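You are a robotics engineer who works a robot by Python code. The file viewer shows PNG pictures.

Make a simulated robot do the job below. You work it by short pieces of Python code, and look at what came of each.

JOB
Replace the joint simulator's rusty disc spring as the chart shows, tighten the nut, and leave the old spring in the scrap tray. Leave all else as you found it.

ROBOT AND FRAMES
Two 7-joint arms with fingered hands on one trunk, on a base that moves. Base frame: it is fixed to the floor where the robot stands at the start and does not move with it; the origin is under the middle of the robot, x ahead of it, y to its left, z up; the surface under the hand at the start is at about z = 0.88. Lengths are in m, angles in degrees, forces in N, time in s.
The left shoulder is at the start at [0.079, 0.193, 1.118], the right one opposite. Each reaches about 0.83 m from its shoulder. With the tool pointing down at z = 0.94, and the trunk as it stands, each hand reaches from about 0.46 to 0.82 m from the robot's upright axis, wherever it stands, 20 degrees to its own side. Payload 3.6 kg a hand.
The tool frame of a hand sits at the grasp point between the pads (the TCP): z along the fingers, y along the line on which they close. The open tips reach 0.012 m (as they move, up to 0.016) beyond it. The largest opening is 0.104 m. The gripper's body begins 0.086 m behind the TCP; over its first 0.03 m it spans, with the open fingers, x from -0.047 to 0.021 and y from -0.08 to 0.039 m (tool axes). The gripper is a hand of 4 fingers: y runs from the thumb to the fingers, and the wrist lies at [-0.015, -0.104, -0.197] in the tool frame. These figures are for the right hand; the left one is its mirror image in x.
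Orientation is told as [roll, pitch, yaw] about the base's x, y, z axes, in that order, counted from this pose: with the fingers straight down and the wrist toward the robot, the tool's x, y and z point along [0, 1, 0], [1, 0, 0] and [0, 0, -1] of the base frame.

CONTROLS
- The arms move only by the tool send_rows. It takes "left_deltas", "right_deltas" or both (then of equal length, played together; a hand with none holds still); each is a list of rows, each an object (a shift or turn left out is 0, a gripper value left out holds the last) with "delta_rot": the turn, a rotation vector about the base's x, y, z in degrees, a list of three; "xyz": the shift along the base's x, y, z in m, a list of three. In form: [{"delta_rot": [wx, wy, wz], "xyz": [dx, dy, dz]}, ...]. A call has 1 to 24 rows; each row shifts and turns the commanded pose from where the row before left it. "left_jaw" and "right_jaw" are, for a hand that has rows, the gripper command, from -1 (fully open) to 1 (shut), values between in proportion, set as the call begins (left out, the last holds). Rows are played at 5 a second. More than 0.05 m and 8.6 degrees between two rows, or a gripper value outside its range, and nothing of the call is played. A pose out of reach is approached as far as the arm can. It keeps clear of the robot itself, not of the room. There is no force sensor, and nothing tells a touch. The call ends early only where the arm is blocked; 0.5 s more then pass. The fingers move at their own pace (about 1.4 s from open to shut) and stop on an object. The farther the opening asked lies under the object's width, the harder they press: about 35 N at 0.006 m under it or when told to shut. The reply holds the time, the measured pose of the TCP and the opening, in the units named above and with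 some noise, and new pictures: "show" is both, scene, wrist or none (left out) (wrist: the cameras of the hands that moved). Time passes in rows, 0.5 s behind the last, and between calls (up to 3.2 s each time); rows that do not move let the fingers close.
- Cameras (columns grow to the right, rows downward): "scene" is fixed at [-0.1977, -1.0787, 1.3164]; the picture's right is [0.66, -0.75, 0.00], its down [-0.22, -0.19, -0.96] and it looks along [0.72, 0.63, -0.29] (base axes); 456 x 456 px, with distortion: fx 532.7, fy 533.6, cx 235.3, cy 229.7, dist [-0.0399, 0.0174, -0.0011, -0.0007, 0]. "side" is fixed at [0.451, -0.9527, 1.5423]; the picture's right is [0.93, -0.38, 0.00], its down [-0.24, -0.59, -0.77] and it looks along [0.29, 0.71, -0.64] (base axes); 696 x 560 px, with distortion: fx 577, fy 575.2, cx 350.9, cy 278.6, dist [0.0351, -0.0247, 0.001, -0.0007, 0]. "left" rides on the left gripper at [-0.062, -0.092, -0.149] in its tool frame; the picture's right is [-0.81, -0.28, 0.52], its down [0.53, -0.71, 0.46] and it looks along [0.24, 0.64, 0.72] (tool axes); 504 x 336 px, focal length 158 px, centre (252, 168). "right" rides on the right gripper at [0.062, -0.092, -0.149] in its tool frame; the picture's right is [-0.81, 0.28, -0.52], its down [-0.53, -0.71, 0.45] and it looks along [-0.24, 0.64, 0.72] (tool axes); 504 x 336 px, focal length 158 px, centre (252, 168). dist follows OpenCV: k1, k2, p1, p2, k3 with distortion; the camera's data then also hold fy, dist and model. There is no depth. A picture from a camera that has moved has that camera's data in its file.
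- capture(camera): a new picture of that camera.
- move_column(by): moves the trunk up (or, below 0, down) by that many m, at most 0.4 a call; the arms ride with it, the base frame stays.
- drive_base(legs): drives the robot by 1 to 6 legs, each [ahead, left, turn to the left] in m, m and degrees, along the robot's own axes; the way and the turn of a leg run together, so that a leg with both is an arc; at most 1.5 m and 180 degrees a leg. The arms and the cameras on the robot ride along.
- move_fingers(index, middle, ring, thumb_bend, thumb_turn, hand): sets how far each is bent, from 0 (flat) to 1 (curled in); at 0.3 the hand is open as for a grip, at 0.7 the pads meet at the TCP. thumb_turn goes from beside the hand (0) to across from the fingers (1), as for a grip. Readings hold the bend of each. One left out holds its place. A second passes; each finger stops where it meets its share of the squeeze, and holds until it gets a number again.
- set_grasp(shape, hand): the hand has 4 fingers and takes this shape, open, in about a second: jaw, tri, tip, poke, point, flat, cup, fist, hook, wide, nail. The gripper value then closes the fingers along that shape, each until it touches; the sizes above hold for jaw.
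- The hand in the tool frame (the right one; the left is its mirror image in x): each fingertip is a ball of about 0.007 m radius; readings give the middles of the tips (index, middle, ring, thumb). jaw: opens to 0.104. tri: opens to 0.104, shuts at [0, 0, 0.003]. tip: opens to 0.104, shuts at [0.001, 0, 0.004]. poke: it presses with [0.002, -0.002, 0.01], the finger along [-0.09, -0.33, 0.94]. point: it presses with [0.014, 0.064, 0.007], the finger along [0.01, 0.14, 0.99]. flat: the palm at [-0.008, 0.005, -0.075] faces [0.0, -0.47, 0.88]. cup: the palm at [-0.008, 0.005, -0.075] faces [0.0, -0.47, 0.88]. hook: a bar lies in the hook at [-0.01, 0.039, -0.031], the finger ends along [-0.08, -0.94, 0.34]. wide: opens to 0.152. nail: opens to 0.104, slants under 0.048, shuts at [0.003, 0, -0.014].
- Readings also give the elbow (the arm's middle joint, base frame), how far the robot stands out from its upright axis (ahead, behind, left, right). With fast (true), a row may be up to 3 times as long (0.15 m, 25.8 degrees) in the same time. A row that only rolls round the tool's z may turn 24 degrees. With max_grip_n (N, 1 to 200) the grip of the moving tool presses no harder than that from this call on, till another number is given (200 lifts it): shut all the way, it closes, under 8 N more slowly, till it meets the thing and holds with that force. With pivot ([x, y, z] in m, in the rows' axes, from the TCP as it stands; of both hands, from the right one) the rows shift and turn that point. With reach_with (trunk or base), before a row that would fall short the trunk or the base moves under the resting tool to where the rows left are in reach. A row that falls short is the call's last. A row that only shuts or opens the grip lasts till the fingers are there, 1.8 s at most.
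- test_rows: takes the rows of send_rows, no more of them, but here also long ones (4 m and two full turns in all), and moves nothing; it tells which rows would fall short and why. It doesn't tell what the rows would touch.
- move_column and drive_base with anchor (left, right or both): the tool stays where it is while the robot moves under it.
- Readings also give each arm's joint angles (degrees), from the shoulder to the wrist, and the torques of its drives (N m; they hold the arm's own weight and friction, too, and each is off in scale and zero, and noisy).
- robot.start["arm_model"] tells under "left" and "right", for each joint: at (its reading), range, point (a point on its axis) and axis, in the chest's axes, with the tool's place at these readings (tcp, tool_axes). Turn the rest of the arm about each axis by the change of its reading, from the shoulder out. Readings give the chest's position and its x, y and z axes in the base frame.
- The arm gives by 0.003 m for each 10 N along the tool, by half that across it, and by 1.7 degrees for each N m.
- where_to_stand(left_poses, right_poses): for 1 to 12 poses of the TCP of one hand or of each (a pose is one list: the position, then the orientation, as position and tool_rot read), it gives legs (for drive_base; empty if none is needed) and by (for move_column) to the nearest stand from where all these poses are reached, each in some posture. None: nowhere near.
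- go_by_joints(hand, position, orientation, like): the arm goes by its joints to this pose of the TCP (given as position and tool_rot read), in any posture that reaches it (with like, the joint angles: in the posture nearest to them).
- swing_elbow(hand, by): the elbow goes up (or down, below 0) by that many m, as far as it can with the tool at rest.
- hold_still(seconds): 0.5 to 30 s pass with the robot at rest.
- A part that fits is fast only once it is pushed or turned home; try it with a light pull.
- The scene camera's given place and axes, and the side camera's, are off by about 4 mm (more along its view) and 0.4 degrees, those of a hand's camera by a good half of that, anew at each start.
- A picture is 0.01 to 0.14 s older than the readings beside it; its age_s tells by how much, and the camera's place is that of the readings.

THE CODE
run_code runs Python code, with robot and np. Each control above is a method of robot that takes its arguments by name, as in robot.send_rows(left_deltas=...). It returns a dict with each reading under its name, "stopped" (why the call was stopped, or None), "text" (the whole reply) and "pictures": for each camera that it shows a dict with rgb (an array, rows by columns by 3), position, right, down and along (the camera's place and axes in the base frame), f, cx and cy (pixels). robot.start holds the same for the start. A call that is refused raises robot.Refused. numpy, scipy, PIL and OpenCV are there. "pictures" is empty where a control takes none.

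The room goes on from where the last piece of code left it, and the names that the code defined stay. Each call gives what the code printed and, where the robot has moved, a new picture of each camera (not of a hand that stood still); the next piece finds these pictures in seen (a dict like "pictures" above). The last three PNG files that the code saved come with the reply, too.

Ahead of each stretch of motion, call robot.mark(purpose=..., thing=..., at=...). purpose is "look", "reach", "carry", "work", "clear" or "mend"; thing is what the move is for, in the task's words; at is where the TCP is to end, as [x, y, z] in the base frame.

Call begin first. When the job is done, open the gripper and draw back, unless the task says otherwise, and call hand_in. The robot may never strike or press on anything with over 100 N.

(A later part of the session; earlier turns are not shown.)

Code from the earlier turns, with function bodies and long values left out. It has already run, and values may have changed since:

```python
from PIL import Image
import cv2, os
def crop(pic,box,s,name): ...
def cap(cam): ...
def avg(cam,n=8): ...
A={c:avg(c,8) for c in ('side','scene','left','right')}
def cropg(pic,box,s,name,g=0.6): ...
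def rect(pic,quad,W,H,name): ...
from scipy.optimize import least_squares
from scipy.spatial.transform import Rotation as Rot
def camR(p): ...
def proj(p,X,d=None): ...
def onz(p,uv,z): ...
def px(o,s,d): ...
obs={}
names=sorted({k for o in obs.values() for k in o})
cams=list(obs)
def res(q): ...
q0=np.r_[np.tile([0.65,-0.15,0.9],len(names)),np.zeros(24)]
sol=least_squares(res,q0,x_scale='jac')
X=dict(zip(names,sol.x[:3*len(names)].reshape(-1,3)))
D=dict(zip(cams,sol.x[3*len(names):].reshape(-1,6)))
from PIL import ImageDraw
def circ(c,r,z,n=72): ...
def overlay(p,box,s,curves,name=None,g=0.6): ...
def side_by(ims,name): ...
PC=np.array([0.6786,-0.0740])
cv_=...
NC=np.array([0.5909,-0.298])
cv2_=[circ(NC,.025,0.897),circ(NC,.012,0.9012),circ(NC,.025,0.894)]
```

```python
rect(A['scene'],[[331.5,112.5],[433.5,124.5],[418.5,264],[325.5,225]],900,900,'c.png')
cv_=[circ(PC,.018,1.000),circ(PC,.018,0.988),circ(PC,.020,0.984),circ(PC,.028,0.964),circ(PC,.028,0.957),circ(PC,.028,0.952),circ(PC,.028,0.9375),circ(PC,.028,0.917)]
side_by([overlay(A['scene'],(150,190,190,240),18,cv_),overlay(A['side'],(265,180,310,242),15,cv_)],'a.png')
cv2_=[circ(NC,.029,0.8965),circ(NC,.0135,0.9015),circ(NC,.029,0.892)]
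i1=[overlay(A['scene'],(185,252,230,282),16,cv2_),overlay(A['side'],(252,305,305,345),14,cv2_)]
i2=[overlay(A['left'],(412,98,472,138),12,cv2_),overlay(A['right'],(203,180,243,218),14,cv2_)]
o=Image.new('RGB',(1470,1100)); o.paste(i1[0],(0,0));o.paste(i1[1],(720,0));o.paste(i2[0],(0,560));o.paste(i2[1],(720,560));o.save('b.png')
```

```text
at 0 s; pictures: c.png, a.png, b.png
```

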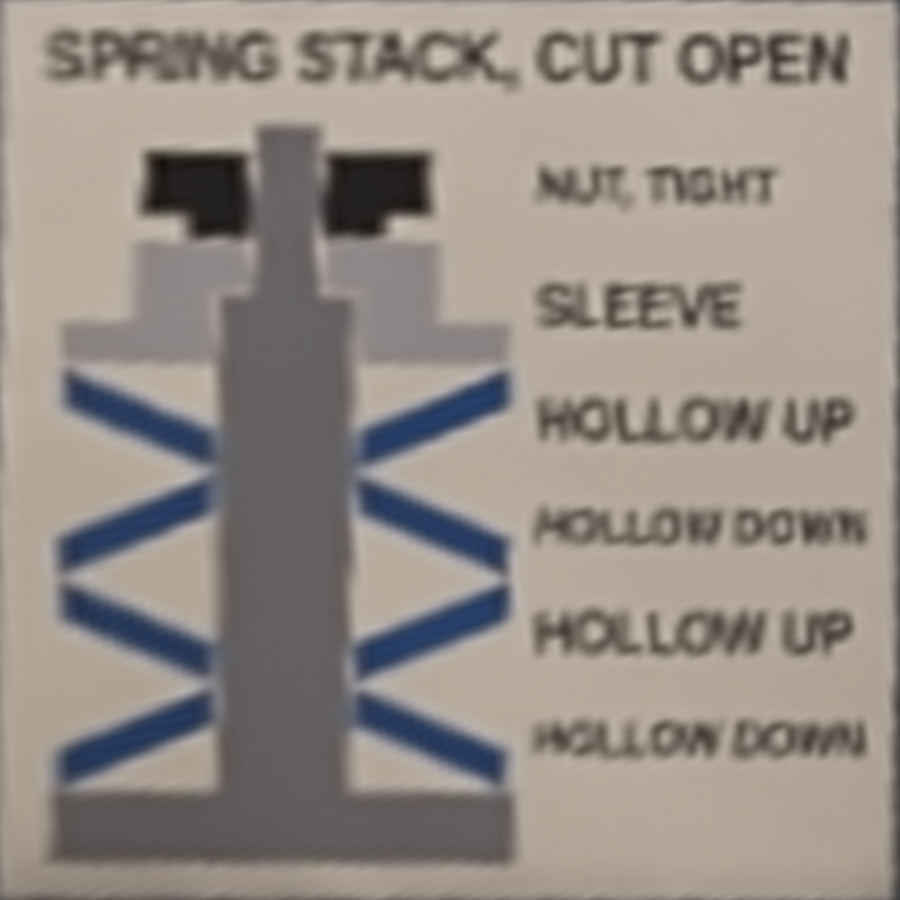

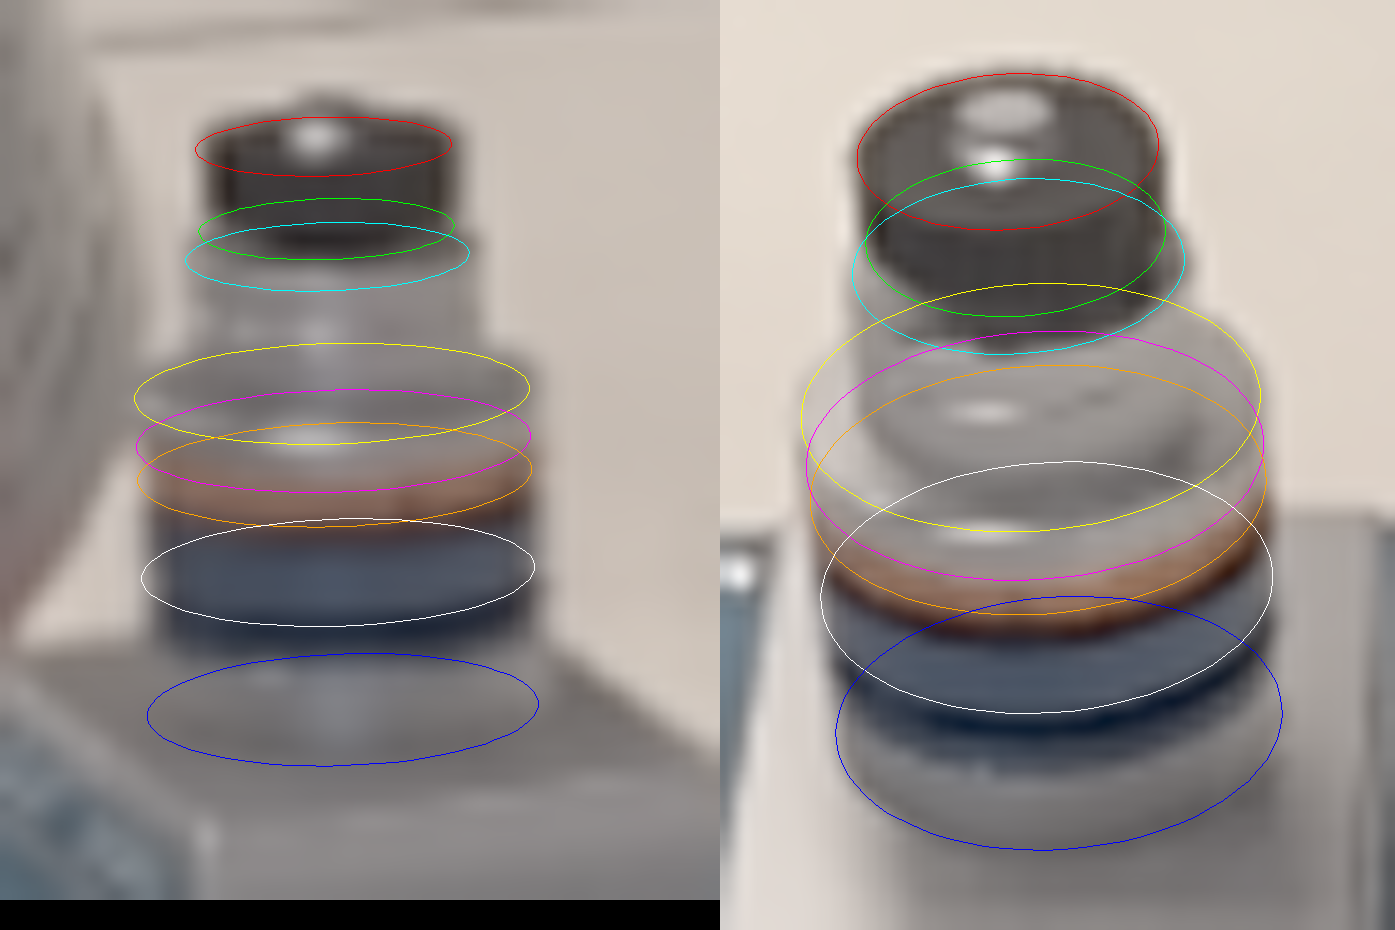

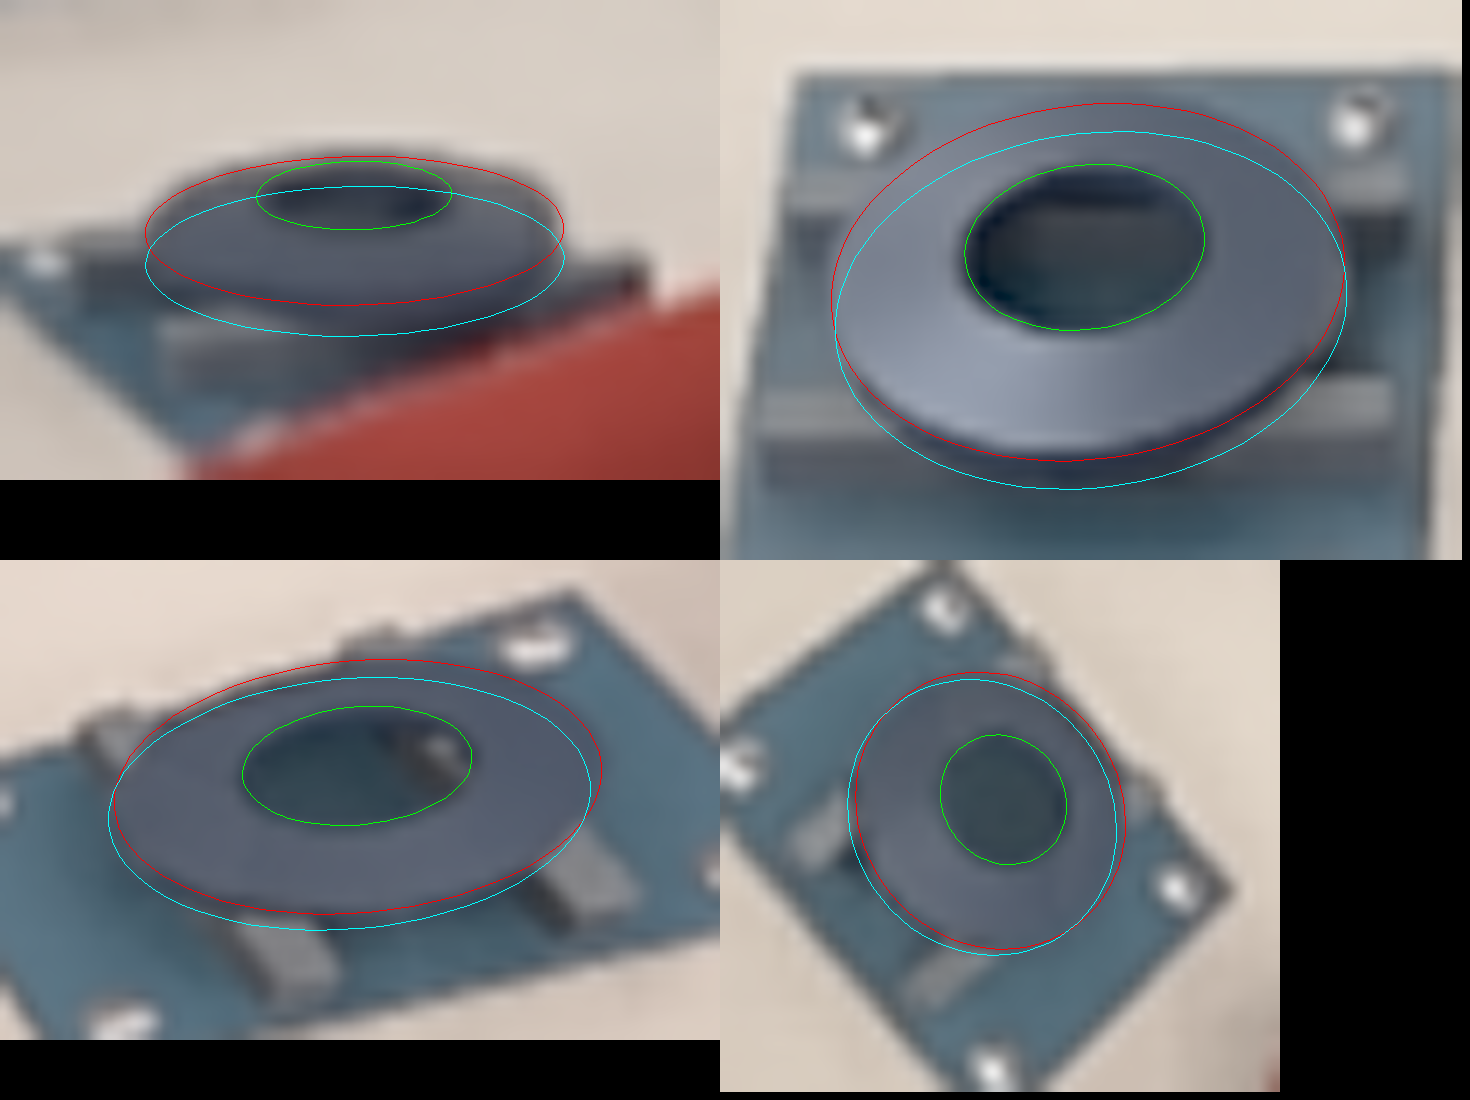

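```python
AM=robot.start['arm_model']
R0=np.array([[0,1,0],[1,0,0],[0,0,-1.]]).T
def toolR(rpy): return Rot.from_euler('xyz',rpy,degrees=True).as_matrix()@R0
def rpy_of(R): return Rot.from_matrix(R@R0.T).as_euler('xyz',degrees=True)
CH=[np.array(robot.start['chest position']),np.array(robot.start['chest axes']).T]
def rodr(a,t):
    K=np.array([[0,-a[2],a[1]],[a[2],0,-a[0]],[-a[1],a[0],0]]); return np.eye(3)+np.sin(t)*K+(1-np.cos(t))*K@K
MM={h:dict(at=np.array(AM[h]['at']),pt=np.array(AM[h]['point']),ax=np.array([np.array(a)/np.linalg.norm(a) for a in AM[h]['axis']]),tcp=np.array(AM[h]['tcp']),R=np.array(AM[h]['tool_axes']).T,rg=np.array(AM[h]['range'])) for h in('left','right')}
def fk(h,q,ch=None,full=False):
    ch=ch or CH; m=MM[h]; R=ch[1].copy(); t=ch[0].copy(); pts=[];axs=[]
    for i in range(7):
        pts.append(R@m['pt'][i]+t); axs.append(R@m['ax'][i])
        Ri=rodr(m['ax'][i],np.radians(q[i]-m['at'][i])); t=t+R@(m['pt'][i]-Ri@m['pt'][i]); R=R@Ri
    p=R@m['tcp']+t; Rt=R@m['R']
    return (p,Rt,np.array(pts),np.array(axs)) if full else (p,Rt)
def ik(h,p,R,q0,ch=None,it=60,marg=2):
    q=np.array(q0,float); rg=MM[h]['rg']; lo=rg[:,0]+marg; hi=rg[:,1]-marg
    for k in range(it):
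        pp,RR,pts,axs=fk(h,q,ch,True)
        e=np.r_[p-pp,0.25*Rot.from_matrix(R@RR.T).as_rotvec()]
        if np.linalg.norm(e)<2e-4: break
        J=np.vstack([np.cross(axs,pp-pts).T,0.25*axs.T]); w=np.ones(7)
        for _ in range(3):
            Jw=J*w; dq=np.degrees(w*(Jw.T@np.linalg.solve(Jw@Jw.T+1e-4*np.eye(6),e)))
            bad=((q<=lo+1e-6)&(dq<0))|((q>=hi-1e-6)&(dq>0))
            if not bad.any(): break
            w[bad]=0
        m=np.abs(dq).max(); 
        if m>12: dq*=12/m
        q=np.clip(q+dq,lo,hi)
    return q,np.linalg.norm(e)
for h in('left','right'):
    q0=robot.start[h+'_joint angles']; print(h,fk(h,q0)[0],rpy_of(fk(h,q0)[1]))
    q,e=ik(h,np.array([*PC,0.997]),toolR([0,0,0]),q0); print(q.round(),e)
    for sg in(1,-1):
        qq=q.copy()
        for y in range(0,200,15):
            qq,e=ik(h,np.array([*PC,0.997]),toolR([0,0,sg*y]),qq)
            print(sg*y,qq.round(),round(e,4),fk(h,qq,full=True)[2][3].round(2))
            if e>0.003: break
import inspect
print([m for m in dir(robot) if not m.startswith('_')])
```

```text
left [0.491  0.0687 1.159 ] [0.0464 0.0269 0.018 ]
[122.  -2. -73.  55.  51. -82.  54.] 3.7053290946586504e-05
0 [122.  -2. -73.  55.  51. -82.  54.] 0.0 [0.39 0.16 1.13]
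15 [124.  -7. -75.  48.  47. -88.  66.] 0.0 [0.38 0.13 1.14]
30 [126. -16. -76.  33.  45. -92.  74.] 0.0 [0.37 0.08 1.15]
45 [130. -21. -90.  23.  59. -93.  86.] 0.0124 [0.36 0.05 1.16]
0 [122.  -2. -73.  55.  51. -82.  54.] 0.0 [0.39 0.16 1.13]
-15 [121.   2. -71.  57.  56. -76.  38.] 0.0 [0.39 0.17 1.12]
-30 [120.   3. -68.  55.  64. -72.  19.] 0.0 [0.39 0.18 1.12]
-45 [120.   2. -65.  49.  73. -70.  -2.] 0.0 [0.39 0.18 1.12]
-60 [121.  -2. -61.  35.  81. -72. -27.] 0.0002 [0.39 0.16 1.13]
-75 [124.  -9. -56.  16.  87. -78. -52.] 0.0098 [0.38 0.12 1.15]
right [ 0.4817 -0.2708  1.1535] [-0.0411 -0.0688  0.0917]
[ 112.   19.  -57.   75. -135.   89. -137.] 4.3613343706888746e-05
0 [ 112.   19.  -57.   75. -135.   89. -137.] 0.0 [ 0.38 -0.27  1.08]
15 [ 111.   21.  -56.   74. -127.   83. -153.] 0.0 [ 0.38 -0.28  1.08]
30 [ 113.   23.  -57.   70. -116.   77. -170.] 0.0001 [ 0.37 -0.29  1.09]
45 [ 127.   33.  -86.   77.  -96.   59. -170.] 0.0477 [ 0.36 -0.34  1.15]
0 [ 112.   19.  -57.   75. -135.   89. -137.] 0.0 [ 0.38 -0.27  1.08]
-15 [ 113.   16.  -59.   73. -141.   96. -123.] 0.0 [ 0.39 -0.25  1.09]
-30 [ 114.   11.  -61.   68. -146.  103. -111.] 0.0001 [ 0.39 -0.23  1.09]
-45 [ 116.    5.  -61.   59. -150.  108. -100.] 0.0001 [ 0.39 -0.2   1.1 ]
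-60 [ 119.   -1.  -61.   46. -152.  112.  -91.] 0.0 [ 0.39 -0.16  1.12]
-75 [ 126.  -15.  -61.   15. -154.  107.  -86.] 0.0002 [ 0.37 -0.09  1.15]
-90 [ 125.  -14.  -60.   16. -154.  113.  -73.] 0.0225 [ 0.37 -0.09  1.15]
['Refused', 'start']
at 0 s; pictures: none, as the robot has not moved
```

```python
def yawrange(h,p,q0,tilt=None):
    q,e=ik(h,p,toolR([0,0,0]),q0,it=100)
    if e>.002: return None
    out=[]
    for sg in(1,-1):
        qq=q.copy(); last=0
        for y in range(5,200,5):
            qq,e=ik(h,p,toolR([0,0,sg*y]),qq,it=25)
            if e>.002: break
            last=sg*y
        out.append(last)
    return out
for h in('left','right'):
    print(h)
    for x in(0.68,0.62,0.56,0.5):
        print(x,[(y,yawrange(h,np.array([x,y,0.997]),robot.start[h+'_joint angles'])) for y in(-0.2,-0.074,0.05,0.2)])
ub=np.array([np.cos(np.radians(-21.3)),np.sin(np.radians(-21.3)),0]); vb=np.array([-ub[1],ub[0],0])
def bench(p): return np.array([p@ub,p@vb,p[2]])
for uv in[(230,118),(83,543),(413,118),(590,500),(362,327),(480,326),(357,194)]:
    p=onz(A['side'],uv,0.88); print(uv,p,bench(p))
print('tray')
for uv in[(215,373),(295,353),(327,437),(237,463)]:
    p=onz(A['side'],uv,0.915); print(uv,p,bench(p), proj(A['scene'],p))
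print(bench(np.r_[PC,1]),bench(np.r_[NC,1]))
```

```text
left
0.68 [(-0.2, None), (-0.074, [35, -65]), (0.05, [70, -80]), (0.2, [90, -75])]
0.62 [(-0.2, [0, -70]), (-0.074, [60, -100]), (0.05, [100, -110]), (0.2, [120, -110])]
0.56 [(-0.2, [15, -100]), (-0.074, [80, -135]), (0.05, [125, -155]), (0.2, [150, -155])]
0.5 [(-0.2, [25, -130]), (-0.074, [100, -175]), (0.05, [130, -195]), (0.2, [135, -195])]
right
0.68 [(-0.2, [20, -90]), (-0.074, [30, -75]), (0.05, [35, -40]), (0.2, None)]
0.62 [(-0.2, [25, -120]), (-0.074, [40, -105]), (0.05, [45, -70]), (0.2, [45, 0])]
0.56 [(-0.2, [35, -150]), (-0.074, [45, -130]), (0.05, [55, -90]), (0.2, [60, -15])]
0.5 [(-0.2, [40, -195]), (-0.074, [55, -195]), (0.05, [65, -115]), (0.2, [65, -25])]
(230, 118) [0.7061 0.5322 0.88  ] [0.4646 0.7523 0.88  ]
(83, 543) [ 0.2848 -0.5388  0.88  ] [ 0.461  -0.3986  0.88  ]
(413, 118) [1.1595 0.3438 0.88  ] [0.9555 0.7415 0.88  ]
(590, 500) [ 0.8574 -0.7188  0.88  ] [ 1.0599 -0.3582  0.88  ]
(362, 327) [ 0.7187 -0.3382  0.88  ] [ 0.7925 -0.054   0.88  ]
(480, 326) [ 0.8969 -0.4093  0.88  ] [ 0.9843 -0.0555  0.88  ]
(357, 194) [0.8707 0.0443 0.88  ] [0.7951 0.3575 0.88  ]
tray
(215, 373) [ 0.4761 -0.3759  0.915 ] [ 0.5801 -0.1773  0.915 ] [[194.3883 282.372 ]]
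(295, 353) [ 0.5923 -0.3829  0.915 ] [ 0.6909 -0.1416  0.915 ] [[236.2885 267.4959]]
(327, 437) [ 0.585  -0.5365  0.915 ] [ 0.74   -0.2873  0.915 ] [[293.7452 287.6313]]
(237, 463) [ 0.4706 -0.5291  0.915 ] [ 0.6307 -0.322   0.915 ] [[252.6076 305.4518]]
[0.6591 0.1776 1.    ] [ 0.6588 -0.063   1.    ]
at 0 s; pictures: none, as the robot has not moved
```

```python
from scipy.spatial.transform import Slerp
def follow(h,q,pa,Ra,pb,Rb,n=12,ch=None):
    rv=Rot.from_matrix(Rb@Ra.T).as_rotvec(); worst=0; mm=999
    for t in np.linspace(0,1,n+1)[1:]:
        q,e=ik(h,pa+(pb-pa)*t,Rot.from_rotvec(rv*t).as_matrix()@Ra,q,ch,it=20); worst=max(worst,e)
        if e>.003: return q,e,0
    rg=MM[h]['rg']; mm=np.min(np.minimum(q-rg[:,0],rg[:,1]-q))
    return q,worst,mm
pR=np.array([0.57,-0.113,0.96]); pL=np.array([0.57,0.128,1.04])
qR,_=ik('right',pR,toolR([0,0,0]),robot.start['right_joint angles']); qL,_=ik('left',pL,toolR([0,0,0]),robot.start['left_joint angles'])
print(qR.round(),qL.round())
def frame(z,y):
    z=np.array(z,float); z/=np.linalg.norm(z); y=np.array(y,float); y-=z*(y@z); y/=np.linalg.norm(y); return np.stack([np.cross(y,z),y,z],1)
import itertools,time
t0=time.time(); out=[]
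for x,z,el,az in itertools.product((0.45,0.53),(1.08,1.18),(0,25,50),(-20,0,20)):
    zR=np.array([np.cos(np.radians(el))*np.sin(np.radians(az)),np.cos(np.radians(el))*np.cos(np.radians(az)),np.sin(np.radians(el))]); p=np.array([x,0,z])
    f0=frame(zR,[1,0,0]); fr={};fl={}
    for a in range(-90,91,45):
        y=rodr(zR,np.radians(a))@f0[:,1]
        q,e,m=follow('right',qR,pR,toolR([0,0,0]),p,frame(zR,y),8); fr[a]=round(m)
        q,e,m=follow('left',qL,pL,toolR([0,0,0]),p,frame(-zR,y),8); fl[a]=round(m)
    print(x,z,el,az,list(fr.values()),list(fl.values()))
print(time.time()-t0)
```

```text
[ 100.   36.  -55.  110. -134.   98. -124.] [117.  39. -62. 106.  60. -97.  57.]
0.45 1.08 0 -20 [0, 0, 23, 26, 14] [23, 7, 0, 0, 0]
0.45 1.08 0 0 [24, 19, 6, 10, 16] [39, 19, 6, 10, 14]
0.45 1.08 0 20 [2, 3, 0, 0, 11] [15, 30, 23, 26, 22]
0.45 1.08 25 -20 [16, 0, 24, 26, 25] [19, 2, 0, 3, 0]
0.45 1.08 25 0 [2, 28, 12, 11, 26] [30, 15, 5, 14, 3]
0.45 1.08 25 20 [2, 2, 2, 0, 12] [26, 29, 20, 24, 10]
0.45 1.08 50 -20 [2, 31, 4, 28, 41] [23, 6, 2, 2, 0]
0.45 1.08 50 0 [2, 15, 15, 17, 30] [33, 15, 10, 2, 2]
0.45 1.08 50 20 [2, 2, 14, 8, 20] [40, 26, 21, 2, 4]
0.45 1.18 0 -20 [0, 2, 22, 25, 15] [17, 0, 0, 2, 0]
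0.45 1.18 0 0 [30, 14, 6, 15, 17] [29, 14, 6, 15, 6]
0.45 1.18 0 20 [9, 0, 0, 4, 11] [19, 31, 22, 31, 19]
0.45 1.18 25 -20 [25, 0, 20, 24, 26] [19, 3, 0, 7, 0]
0.45 1.18 25 0 [7, 18, 6, 10, 27] [33, 16, 12, 16, 3]
0.45 1.18 25 20 [2, 2, 0, 0, 13] [28, 31, 27, 15, 8]
0.45 1.18 50 -20 [2, 37, 22, 21, 36] [29, 14, 13, 2, 2]
0.45 1.18 50 0 [2, 17, 11, 10, 25] [39, 23, 21, 2, 3]
0.45 1.18 50 20 [2, 2, 3, 2, 15] [38, 34, 20, 2, 3]
0.53 1.08 0 -20 [0, 0, 39, 31, 8] [42, 23, 11, 14, 2]
0.53 1.08 0 0 [29, 0, 24, 28, 11] [22, 37, 24, 28, 25]
0.53 1.08 0 20 [4, 3, 4, 14, 14] [16, 29, 42, 44, 15]
0.53 1.08 25 -20 [13, 0, 19, 43, 19] [36, 19, 11, 19, 0]
0.53 1.08 25 0 [6, 41, 29, 29, 31] [31, 33, 23, 28, 7]
0.53 1.08 25 20 [2, 2, 7, 16, 30] [27, 46, 40, 23, 5]
0.53 1.08 50 -20 [4, 0, 2, 33, 33] [42, 24, 18, 3, 2]
0.53 1.08 50 0 [2, 26, 14, 34, 37] [45, 34, 27, 6, 2]
0.53 1.08 50 20 [2, 3, 28, 25, 36] [35, 46, 32, 4, 2]
0.53 1.18 0 -20 [0, 0, 42, 24, 9] [36, 18, 11, 14, 2]
0.53 1.18 0 0 [0, 3, 24, 27, 12] [26, 33, 24, 33, 19]
0.53 1.18 0 20 [23, 10, 11, 19, 10] [18, 36, 42, 36, 12]
0.53 1.18 25 -20 [25, 0, 36, 42, 19] [38, 20, 16, 14, 0]
0.53 1.18 25 0 [16, 37, 23, 28, 27] [35, 34, 29, 19, 7]
0.53 1.18 25 20 [2, 3, 3, 15, 32] [29, 50, 43, 15, 3]
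0.53 1.18 50 -20 [5, 0, 18, 33, 34] [49, 30, 26, 2, 2]
0.53 1.18 50 0 [2, 30, 28, 28, 36] [42, 41, 27, 2, 2]
0.53 1.18 50 20 [2, 2, 13, 19, 34] [29, 41, 23, 2, 2]
2.4608349800109863
at 0 s; pictures: none, as the robot has not moved
```

```python
robot.mark(purpose='reach',thing='nut of the joint simulator',at=[0.58,-0.10,1.159])
r=robot.drive_base(legs=[[0.10,0.025,-21.3]])
print(r['text'])
r2=robot.capture(camera='left'); print(r2.keys()); print(r2['text'])
```

```text
clock: 1.9
left_position: [0.5842, -0.1034, 1.1591]
left_tool_rot: [0.0, 0.0, -20.8]
left_width: 0.1036
left_shape: jaw
left_bend: [0.3, 0.3, 0.3, 0.3, 0.97]
left_fingertips: [[-0.0065, 0.0577, 0.003], [0.011, 0.0593, 0.0043], [0.0286, 0.0607, -0.0001], [0.0006, -0.0587, 0.001]]
left_joint angles: [133.1, 28.3, -56.5, 107.1, 72.9, -115.2, 68.3]
left_joint torques: [14.6, -0.91, 7.55, -3.28, -0.77, 0.35, 0.01]
left_elbow: [0.5486, 0.1785, 1.1939]
right_position: [0.4553, -0.4181, 1.1523]
right_tool_rot: [0.0, -0.1, -20.8]
right_width: 0.1035
right_shape: jaw
right_bend: [0.3, 0.3, 0.3, 0.3, 0.97]
right_fingertips: [[0.006, 0.0578, 0.0032], [-0.0112, 0.0585, 0.0043], [-0.0276, 0.0592, -0.0004], [0.0005, -0.0593, 0.0025]]
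right_joint angles: [117.6, 55.1, -35.0, 110.8, -105.4, 115.0, -138.8]
right_joint torques: [10.63, -0.07, 5.11, -1.92, -0.24, -0.71, 0.2]
right_elbow: [0.1974, -0.5027, 1.1294]
trunk travel left (down, up): [-0.35, 0.186]
robot x, y, heading: [0.1017, 0.0048, -20.8]
stands out: [0.567, 0.273, 0.391, 0.518]
chest position: [0.1597, -0.0162, 1.1281]
chest axes: [[0.7957, -0.3028, -0.5245], [0.3557, 0.9346, 0.0], [0.4902, -0.1866, 0.8514]]
dict_keys(['stopped', 'text', 'taken', 'pictures'])
taken
at 2 s; pictures: scene, right, left, side
```

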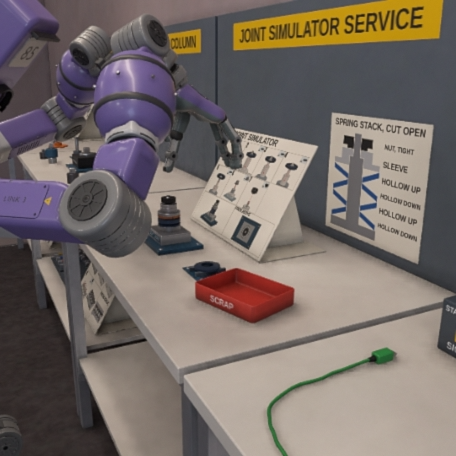

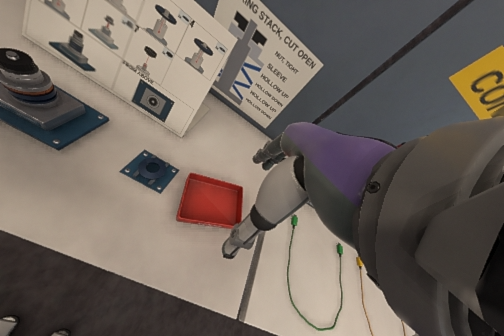

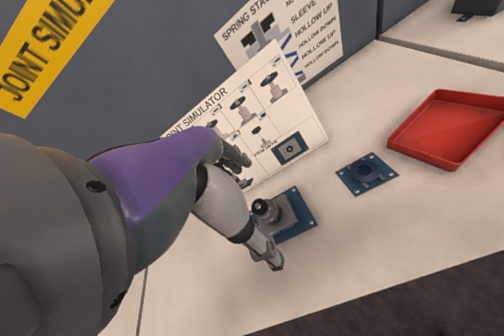

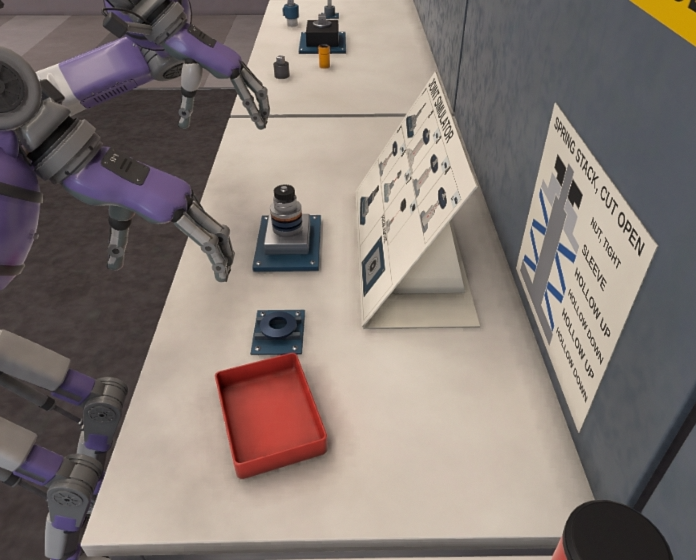

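```python
LAST=[r]
CH=[np.array(r['chest position']),np.array(r['chest axes']).T]
CMD={h:[np.array(r[h+'_position']),toolR([0,0,-20.8])] for h in('left','right')}
def rows_from(p0,R0_,poses):
    rows=[]
    for p,R in poses:
        rows.append(dict(xyz=[float(v) for v in p-p0],delta_rot=[float(v) for v in np.degrees(Rot.from_matrix(R@R0_.T).as_rotvec())])); p0,R0_=p,R
    return rows
def Y(y): return toolR([0,0,y])
P3=lambda z,c=None: np.array([*(PC if c is None else c)[:2],z])
for y0,y1 in[(-130,70),(-150,90),(-110,90)]:
    poses=[(P3(1.05),Y(y0)),(P3(0.997),Y(y0))]+[(P3(0.997),Y(y)) for y in np.linspace(y0,y1,11)[1:]]+[(P3(0.997),Y(y)) for y in np.linspace(y1,y0,11)[1:]]
    t=robot.test_rows(left_deltas=rows_from(*CMD['left'],poses)); print(y0,y1,t['text'])
print(t.keys())
q=np.array(r['left_joint angles'])
q,e,m=follow('left',q,*CMD['left'],P3(0.997),Y(-130),20); print(q.round(),e)
for y in range(-130,91,20):
    q,e=ik('left',P3(0.997),Y(y),q); print(y,q.round(),round(e,4),fk('left',q,full=True)[2][[3,5]].round(2).tolist())
```

```text
-130 70 every row is in reach
left fingertips at the last pose, as now bent (base frame): [[0.637, -0.115, 0.994], [0.649, -0.127, 0.993], [0.662, -0.138, 0.997], [0.717, -0.029, 0.995]]
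-150 90 every row is in reach
left fingertips at the last pose, as now bent (base frame): [[0.626, -0.098, 0.994], [0.633, -0.113, 0.993], [0.641, -0.129, 0.997], [0.73, -0.045, 0.995]]
-110 90 every row is in reach
left fingertips at the last pose, as now bent (base frame): [[0.653, -0.127, 0.994], [0.669, -0.134, 0.993], [0.685, -0.14, 0.997], [0.699, -0.019, 0.995]]
dict_keys(['stopped', 'text', 'every row is in reach', 'left fingertips at the last pose, as now bent (base frame)', 'pictures'])
[ 111.   28.  -51.   63.  102. -106.  -69.] 8.460415677906115e-06
-130 [ 111.   28.  -51.   63.  102. -106.  -69.] 0.0 [[0.56, 0.17, 1.08], [0.76, -0.0, 1.19]]
-110 [108.  34. -49.  76.  99. -95. -48.] 0.0 [[0.55, 0.21, 1.07], [0.73, 0.02, 1.19]]
-90 [105.  40. -50.  88.  92. -85. -26.] 0.0 [[0.54, 0.24, 1.06], [0.69, 0.03, 1.19]]
-70 [105.  43. -51.  98.  81. -81.  -1.] 0.0 [[0.54, 0.26, 1.06], [0.66, 0.03, 1.19]]
-50 [106.  44. -54. 105.  69. -83.  24.] 0.0001 [[0.54, 0.26, 1.07], [0.62, 0.02, 1.19]]
-30 [108.  42. -57. 109.  58. -91.  47.] 0.0 [[0.54, 0.25, 1.07], [0.6, -0.01, 1.19]]
-10 [ 110.   37.  -60.  109.   50. -103.   67.] 0.0 [[0.55, 0.22, 1.08], [0.58, -0.04, 1.19]]
10 [ 115.   33.  -67.  105.   50. -113.   87.] 0.0 [[0.55, 0.19, 1.1], [0.57, -0.08, 1.19]]
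30 [ 130.   29.  -87.   98.   64. -113.  112.] 0.0 [[0.55, 0.17, 1.16], [0.58, -0.11, 1.19]]
50 [ 138.   22. -100.   88.   78. -113.  130.] 0.0001 [[0.55, 0.14, 1.2], [0.6, -0.14, 1.19]]
70 [ 143.   15. -110.   76.   92. -113.  143.] 0.0 [[0.54, 0.11, 1.22], [0.63, -0.17, 1.19]]
90 [ 146.    8. -121.   63.  108. -113.  154.] 0.0 [[0.52, 0.07, 1.23], [0.66, -0.18, 1.19]]
at 2 s; pictures: scene, side
```

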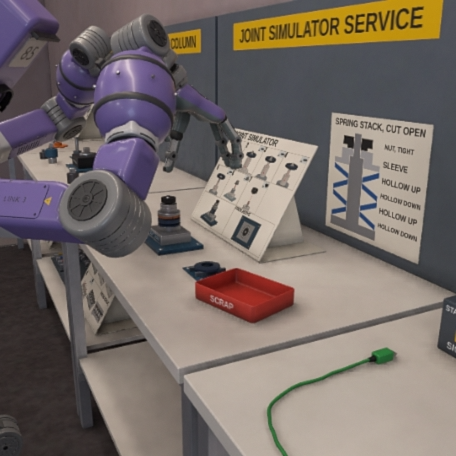

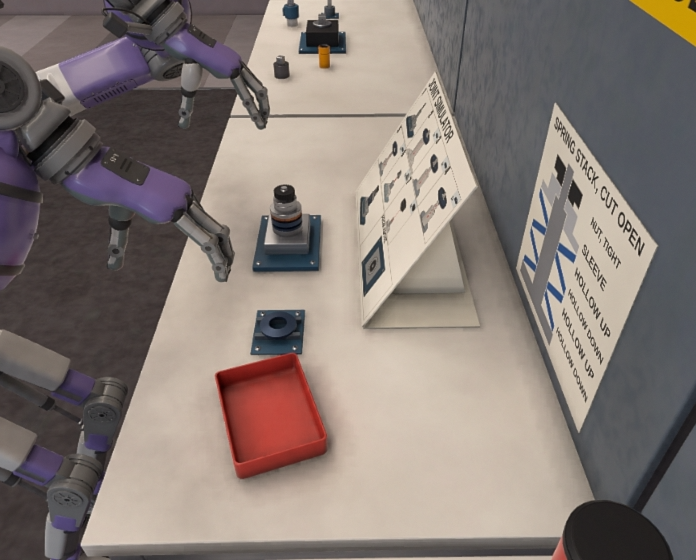

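```python
def prof(n,a=0.25):
    # trapezoid speed profile, n steps, returns fractions
    t=np.linspace(0,1,n+1)[1:]; v=1/(1-a)
    return np.where(t<a,v*t*t/(2*a),np.where(t>1-a,1-v*(1-t)**2/(2*a),v*(t-a/2)))
def path(start,wps,v=0.03,w=8.0,a=0.2,n=None,smooth=0.0):
    # start=(p,R); wps list of (p,R); dense polyline, corners rounded, resampled with ease-in/out
    pts=[start]+list(wps); P_=[pts[0][0]]; R_=[pts[0][1]]; S=[0]
    for (pa,Ra),(pb,Rb) in zip(pts[:-1],pts[1:]):
        rv=Rot.from_matrix(Rb@Ra.T).as_rotvec(); L=max(np.linalg.norm(pb-pa)/v,np.degrees(np.linalg.norm(rv))/w,1e-6)
        s0=S[-1]
        for t in np.linspace(0,1,41)[1:]:
            P_.append(pa+(pb-pa)*t); R_.append(Rot.from_rotvec(rv*t).as_matrix()@Ra); S.append(s0+L*t)
    S=np.array(S); P_=np.array(P_); sl=Slerp(S,Rot.from_matrix(np.array(R_)))
    n=n or max(1,int(np.ceil(S[-1]/(1-a)))); ss=np.clip(prof(n,a)*S[-1],0,S[-1]); out=[]
    for s in ss:
        hw=min(smooth,s,S[-1]-s); w_=np.linspace(s-hw,s+hw,9)
        out.append((np.array([np.interp(w_,S,P_[:,k]).mean() for k in range(3)]),sl(s).as_matrix()))
    out[-1]=pts[-1]
    return out
def brief(r,hs=('left','right')):
    print('t',r['clock'],'stopped',r['stopped'])
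    for h in hs:
        print(h,r[h+'_position'],r[h+'_tool_rot'],'w',r[h+'_width'],'err mm',((np.array(r[h+'_position'])-CMD[h][0])*1000).round(1))
        print('  tips',r[h+'_fingertips'],'bend',r[h+'_bend']); print('  q',r[h+'_joint angles'],'tau',r[h+'_joint torques'])
def play(left=None,right=None,lj=None,rj=None,quiet=False,**kw):
    n=max(len(left or []),len(right or [])); r=None
    L={'left':left,'right':right}
    for h in L:
        if L[h]: L[h]=list(L[h])+[L[h][-1]]*(n-len(L[h]))
    nc=int(np.ceil(n/24)); m=int(np.ceil(n/nc))
    for i in range(0,n,m):
        a=dict(kw)
        for h,j in(('left',lj),('right',rj)):
            if L[h]:
                a[h+'_deltas']=rows_from(*CMD[h],L[h][i:i+m])
                if j is not None: a[h+'_jaw']=float(j)
        r=robot.send_rows(**a); LAST.append(r)
        for h in L:
            if L[h]: CMD[h]=list(L[h][i:i+m][-1])
        if r['stopped']: print('STOPPED',r['text']); break
    if not quiet: brief(r,[h for h in L if L[h]])
    return r
robot.mark(purpose='reach',thing='nut of the joint simulator',at=[*PC,0.997])
r=robot.set_grasp(shape='tri',hand='left'); brief(r,['left'])
ps=path(CMD['left'],[(P3(1.04),Y(-140))],w=8.2); print(len(ps))
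r=play(left=ps,lj=-0.15); print(r['text'])
```

```text
t 2.8 stopped None
left [0.5843, -0.1034, 1.1593] [0.0, 0.0, -20.9] w 0.102 err mm [0.1 0.  0.2]
  tips [[-0.008, 0.0584, 0.0038], [0.009, 0.0589, 0.0039], [0.0251, -0.0078, -0.0517], [0.0006, -0.0587, 0.001]] bend [0.31, 0.3, 0.93, 0.3, 0.97]
  q [133.1, 28.3, -56.5, 107.1, 72.9, -115.2, 68.3] tau [15.37, -1.36, 7.26, -3.38, -0.83, 0.21, 0.02]
19
t 7.2 stopped None
left [0.6795, -0.0752, 1.0394] [0.0, -0.4, -140.3] w 0.0587 err mm [ 0.9 -1.2 -0.6]
  tips [[-0.0088, 0.0367, 0.0039], [0.0091, 0.0376, 0.0049], [0.0252, -0.0065, -0.0546], [0.0009, -0.0385, 0.0029]] bend [0.47, 0.47, 0.95, 0.48, 1.0]
  q [121.9, 24.3, -62.2, 51.3, 112.0, -110.6, -80.8] tau [19.73, -1.81, 6.44, 0.94, 0.58, 0.13, 0.05]
clock: 7.2
left_position: [0.6795, -0.0752, 1.0394]
left_tool_rot: [0.0, -0.4, -140.3]
left_width: 0.0587
left_shape: tri
left_bend: [0.47, 0.47, 0.95, 0.48, 1.0]
left_fingertips: [[-0.0088, 0.0367, 0.0039], [0.0091, 0.0376, 0.0049], [0.0252, -0.0065, -0.0546], [0.0009, -0.0385, 0.0029]]
left_joint angles: [121.9, 24.3, -62.2, 51.3, 112.0, -110.6, -80.8]
left_joint torques: [19.73, -1.81, 6.44, 0.94, 0.58, 0.13, 0.05]
left_elbow: [0.5578, 0.1518, 1.1383]
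right_position: [0.4556, -0.4182, 1.1522]
right_tool_rot: [0.0, -0.1, -20.8]
right_width: 0.1035
right_shape: jaw
right_bend: [0.3, 0.3, 0.3, 0.3, 0.97]
right_fingertips: [[0.006, 0.0578, 0.0032], [-0.0112, 0.0585, 0.0043], [-0.0276, 0.0592, -0.0004], [0.0005, -0.0593, 0.0025]]
right_joint angles: [116.4, 55.1, -34.3, 111.2, -105.9, 114.9, -138.8]
right_joint torques: [11.09, 0.11, 5.31, -1.99, -0.21, -0.61, 0.19]
right_elbow: [0.1974, -0.5027, 1.1294]
left joints allow a turn about the tool's z of: [10.0, -250.0]
trunk travel left (down, up): [-0.35, 0.186]
robot x, y, heading: [0.102, 0.0048, -20.9]
stands out: [0.691, 0.272, 0.372, 0.518]
chest position: [0.1592, -0.0145, 1.1326]
chest axes: [[0.7974, -0.3038, -0.5214], [0.3561, 0.9345, 0.0], [0.4873, -0.1856, 0.8533]]
at 7 s; pictures: scene, left, side
```

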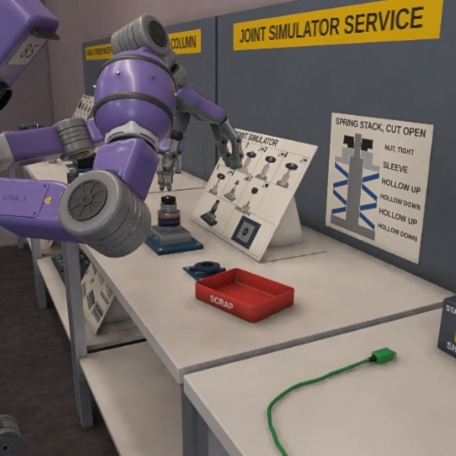

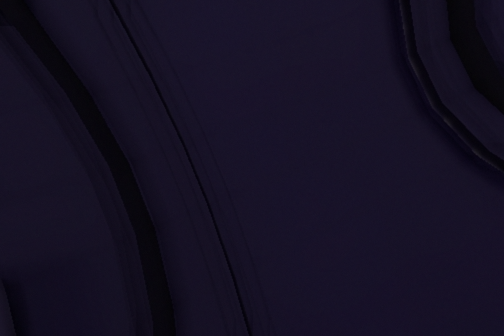

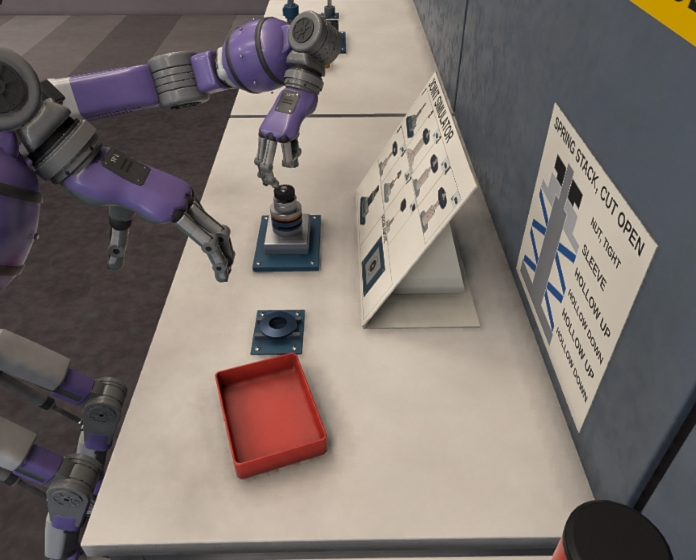

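```python
def pose(r,h): return np.array(r[h+'_position']),toolR(r[h+'_tool_rot'])
def tipsW(r,h):
    p,R=pose(r,h); return np.array(r[h+'_fingertips'])@R.T+p
def av(c,n=6):
    p=avg(c,n); p['corr']=D[c]; return p
def ball(p,X_,rad=0.007):
    d=X_-p['position']; d/=np.linalg.norm(d); a=np.cross(d,[0,0,1.]); a/=np.linalg.norm(a); b=np.cross(d,a)
    t=np.linspace(0,2*np.pi,30)[:,None]; return X_+rad*(np.cos(t)*a+np.sin(t)*b)
def view(cam,c,half,size,curves=lambda p:[],p=None,g=0.6):
    p=p or av(cam); uv=proj(p,c)[0]; d=np.linalg.norm(np.array(c)-p['position']); hp=int(half*p['f']/d)
    H,W=p['rgb'].shape[:2]
    x0=int(np.clip(uv[0]-hp,0,W-2*hp)); y0=int(np.clip(uv[1]-hp,0,H-2*hp))
    s=max(1,round(size/(2*hp)))
    im=overlay(p,(x0,y0,x0+2*hp,y0+2*hp),s,curves(p),None,g); im.info['o']=(x0,y0,s); return im
T=tipsW(r,'left')
f=lambda p:[ball(p,T[i]) for i in(0,1,3)]+[circ(PC,.018,1.0)]
side_by([view('side',P3(1.03),.07,700,f),view('scene',P3(1.03),.07,700,f)],'a.png')
```

```text
at 7 s; pictures: a.png
```

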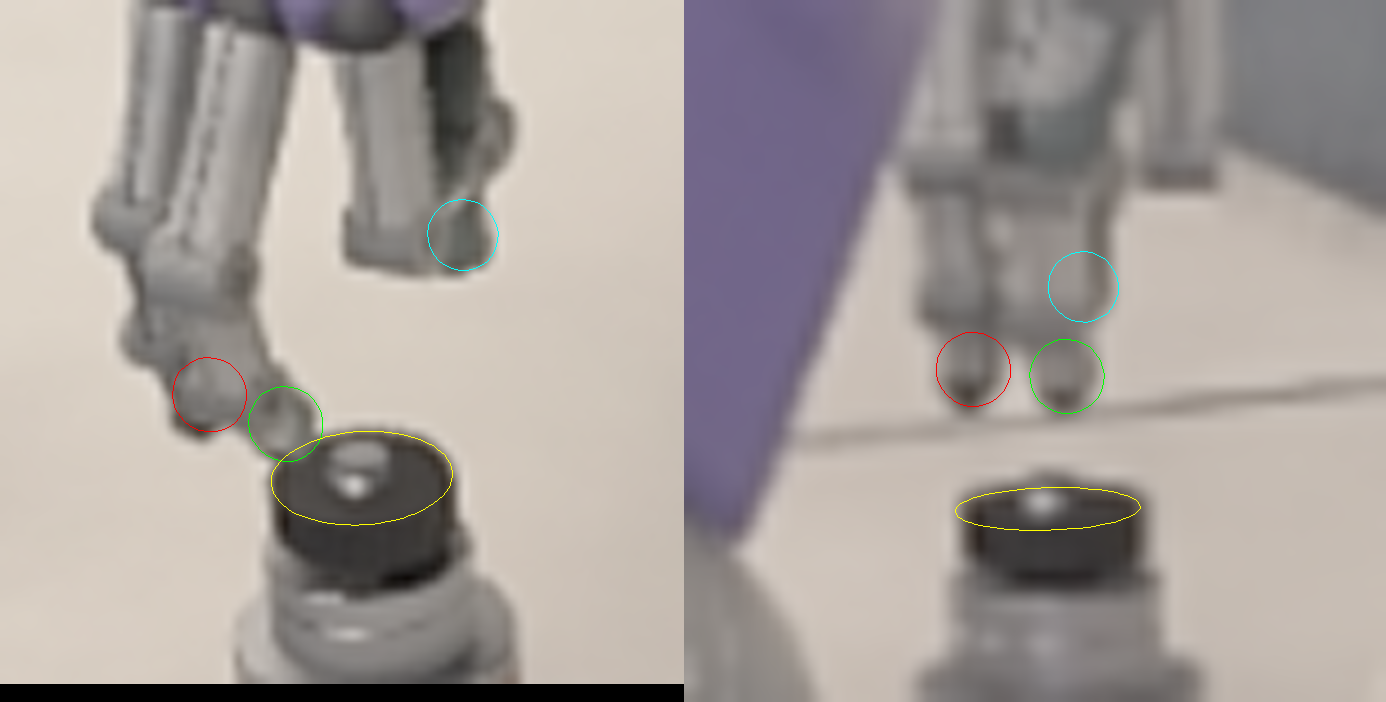

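```python
PC=np.array([0.6789,-0.0743])
ps=path(CMD['left'],[(P3(0.9985),Y(-140))],v=0.012)
r=play(left=ps)
r=play(left=[CMD['left']],lj=1)
def fitc(T2,rad):
    s=least_squares(lambda c:np.linalg.norm(T2-c,axis=1)-rad,T2.mean(0)*0+ (T2[:2].mean(0)+T2[2])/2); return s.x,s.fun
def held(r,h,rad):
    T=np.array(r[h+'_fingertips'])[[0,1,3]]; c,f=fitc(T[:,:2],rad+.007); p,R=pose(r,h)
    ct=np.r_[c,(T[:2,2].mean()+T[2,2])/2]; print('centre in tool',ct,'res mm',(f*1000).round(1),'world',R@ct+p); return ct
held(r,'left',0.018)
T=tipsW(r,'left')
side_by([view('side',P3(1.0),.06,700,f),view('scene',P3(1.0),.06,700,f)],'a.png')
```

```text
t 8.5 stopped None
left [0.6784, -0.0757, 0.9987] [-0.1, -0.2, -140.0] w 0.0587 err mm [-0.5 -1.4  0.2]
  tips [[-0.0088, 0.0367, 0.0039], [0.0091, 0.0376, 0.0049], [0.0252, -0.0065, -0.0546], [0.0009, -0.0385, 0.0029]] bend [0.47, 0.47, 0.95, 0.48, 1.0]
  q [117.0, 25.9, -62.0, 55.2, 110.2, -107.2, -81.5] tau [19.31, -0.57, 7.16, 1.19, 0.76, 0.18, 0.04]
t 10.4 stopped None
left [0.6783, -0.0733, 0.9993] [-0.2, -0.2, -140.1] w 0.0244 err mm [-0.6  1.   0.8]
  tips [[-0.0069, 0.0211, 0.0037], [0.0112, 0.0199, 0.0033], [0.0253, -0.0071, -0.0602], [0.0011, -0.0231, 0.003]] bend [0.6, 0.6, 0.98, 0.58, 1.0]
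  q [117.0, 26.0, -62.0, 55.3, 110.3, -107.4, -81.5] tau [20.12, -0.96, 7.32, 1.36, 0.77, 0.79, 0.0]
centre in tool [-0.0021 -0.001   0.0033] res mm [-2.4 -0.3 -2.6] world [ 0.6777 -0.0711  0.9961]
at 10 s; pictures: scene, left, side, a.png
```

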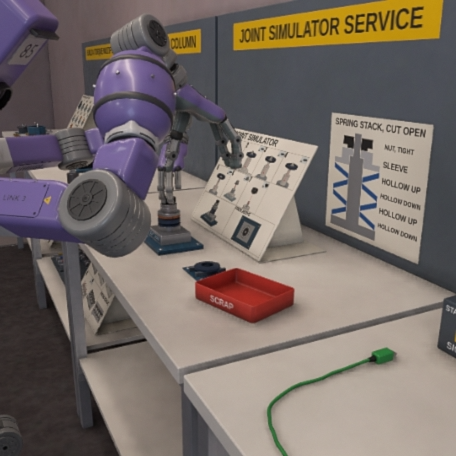

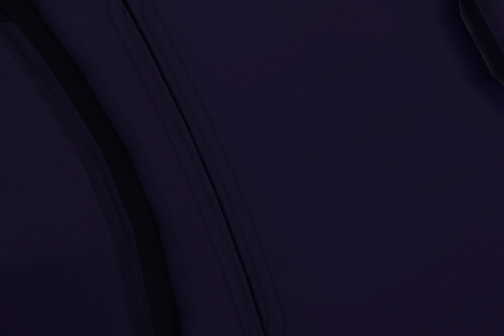

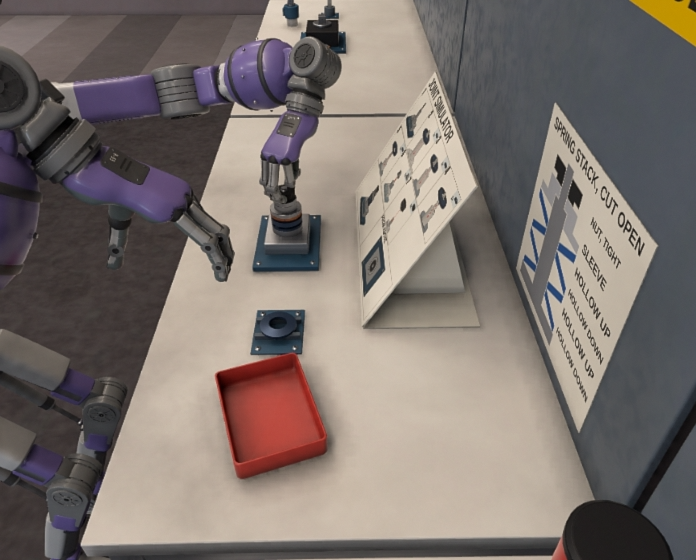

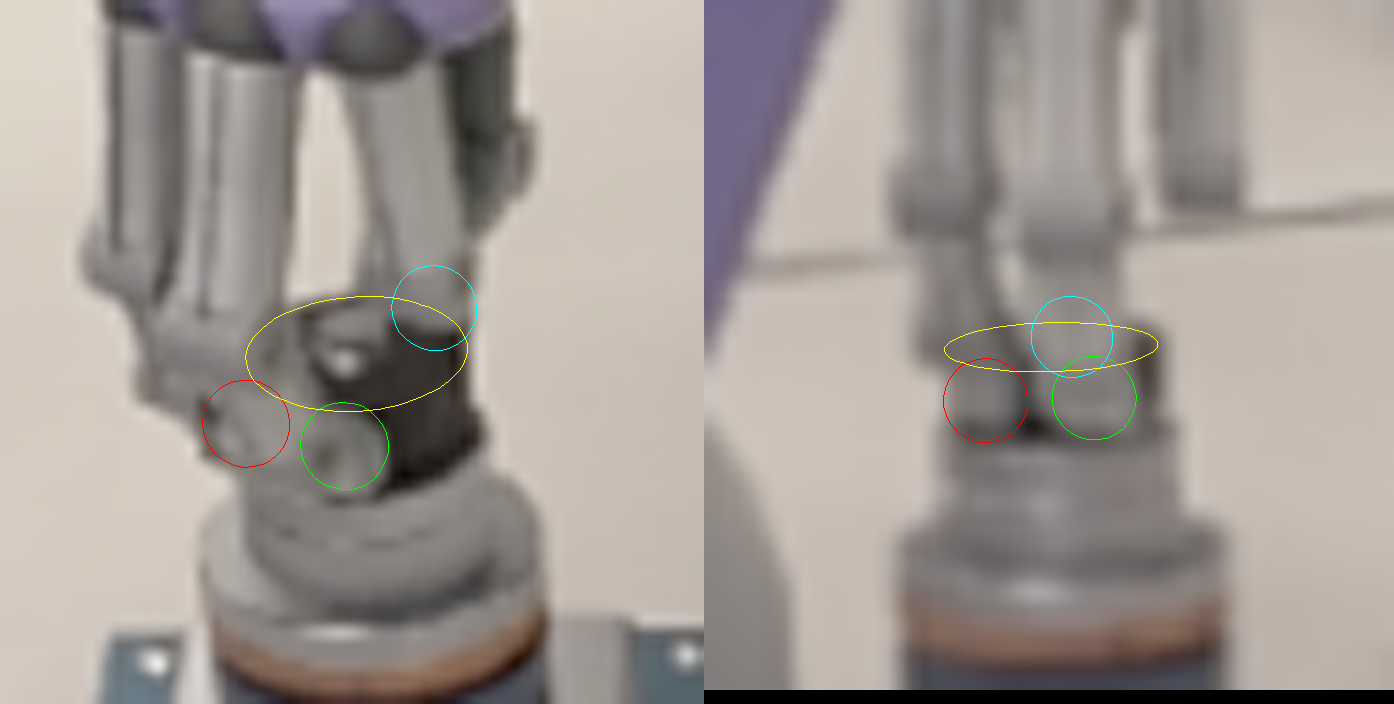

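```python
def held(r,h):
    T=np.array(r[h+'_fingertips'])[[0,1,3]]
    s=least_squares(lambda c:np.linalg.norm(T[:,:2]-c[:2],axis=1)-c[2],[0,0,0.025]); p,R=pose(r,h)
    ct=np.r_[s.x[:2],(T[:2,2].mean()+T[2,2])/2]; print('centre in tool',ct,'radius',s.x[2].round(4),'world',R@ct+p); return ct
held(r,'left')
def turn(y0,y1,z0,z1,n,c=None,a=0.2):
    return [(P3(z0+(z1-z0)*t,c),Y(y0+(y1-y0)*t)) for t in prof(n,a)]
robot.mark(purpose='work',thing='nut: unscrew',at=[*PC,0.9995])
r=play(left=turn(-140,40,0.9985,0.9995,20)); held(r,'left')
T=tipsW(r,'left')
f=lambda p:[circ(PC,.018,1.0),circ(PC,.018,.988)]
side_by([view('side',P3(1.0),.05,700,f),view('scene',P3(1.0),.05,700,f)],'a.png')
```

```text
centre in tool [ 0.0008 -0.0003  0.0033] radius 0.0228 world [ 0.679  -0.0737  0.996 ]
t 14.9 stopped None
left [0.6904, -0.0764, 1.0002] [-0.7, -0.3, 40.3] w 0.0001 err mm [11.5 -2.1  0.7]
  tips [[-0.0101, 0.0042, 0.0037], [0.0069, 0.0152, 0.007], [0.0251, -0.004, -0.0657], [0.006, 0.0168, -0.0096]] bend [0.7, 0.61, 1.0, 0.84, 1.0]
  q [137.0, 24.9, -97.5, 91.3, 72.3, -109.7, 121.4] tau [15.41, -3.68, 8.7, 4.42, 6.73, -2.45, -0.75]
centre in tool [-0.0024  0.011  -0.0021] radius 0.0102 world [ 0.7003 -0.0711  1.0024]
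at 15 s; pictures: scene, right, left, side, a.png
```

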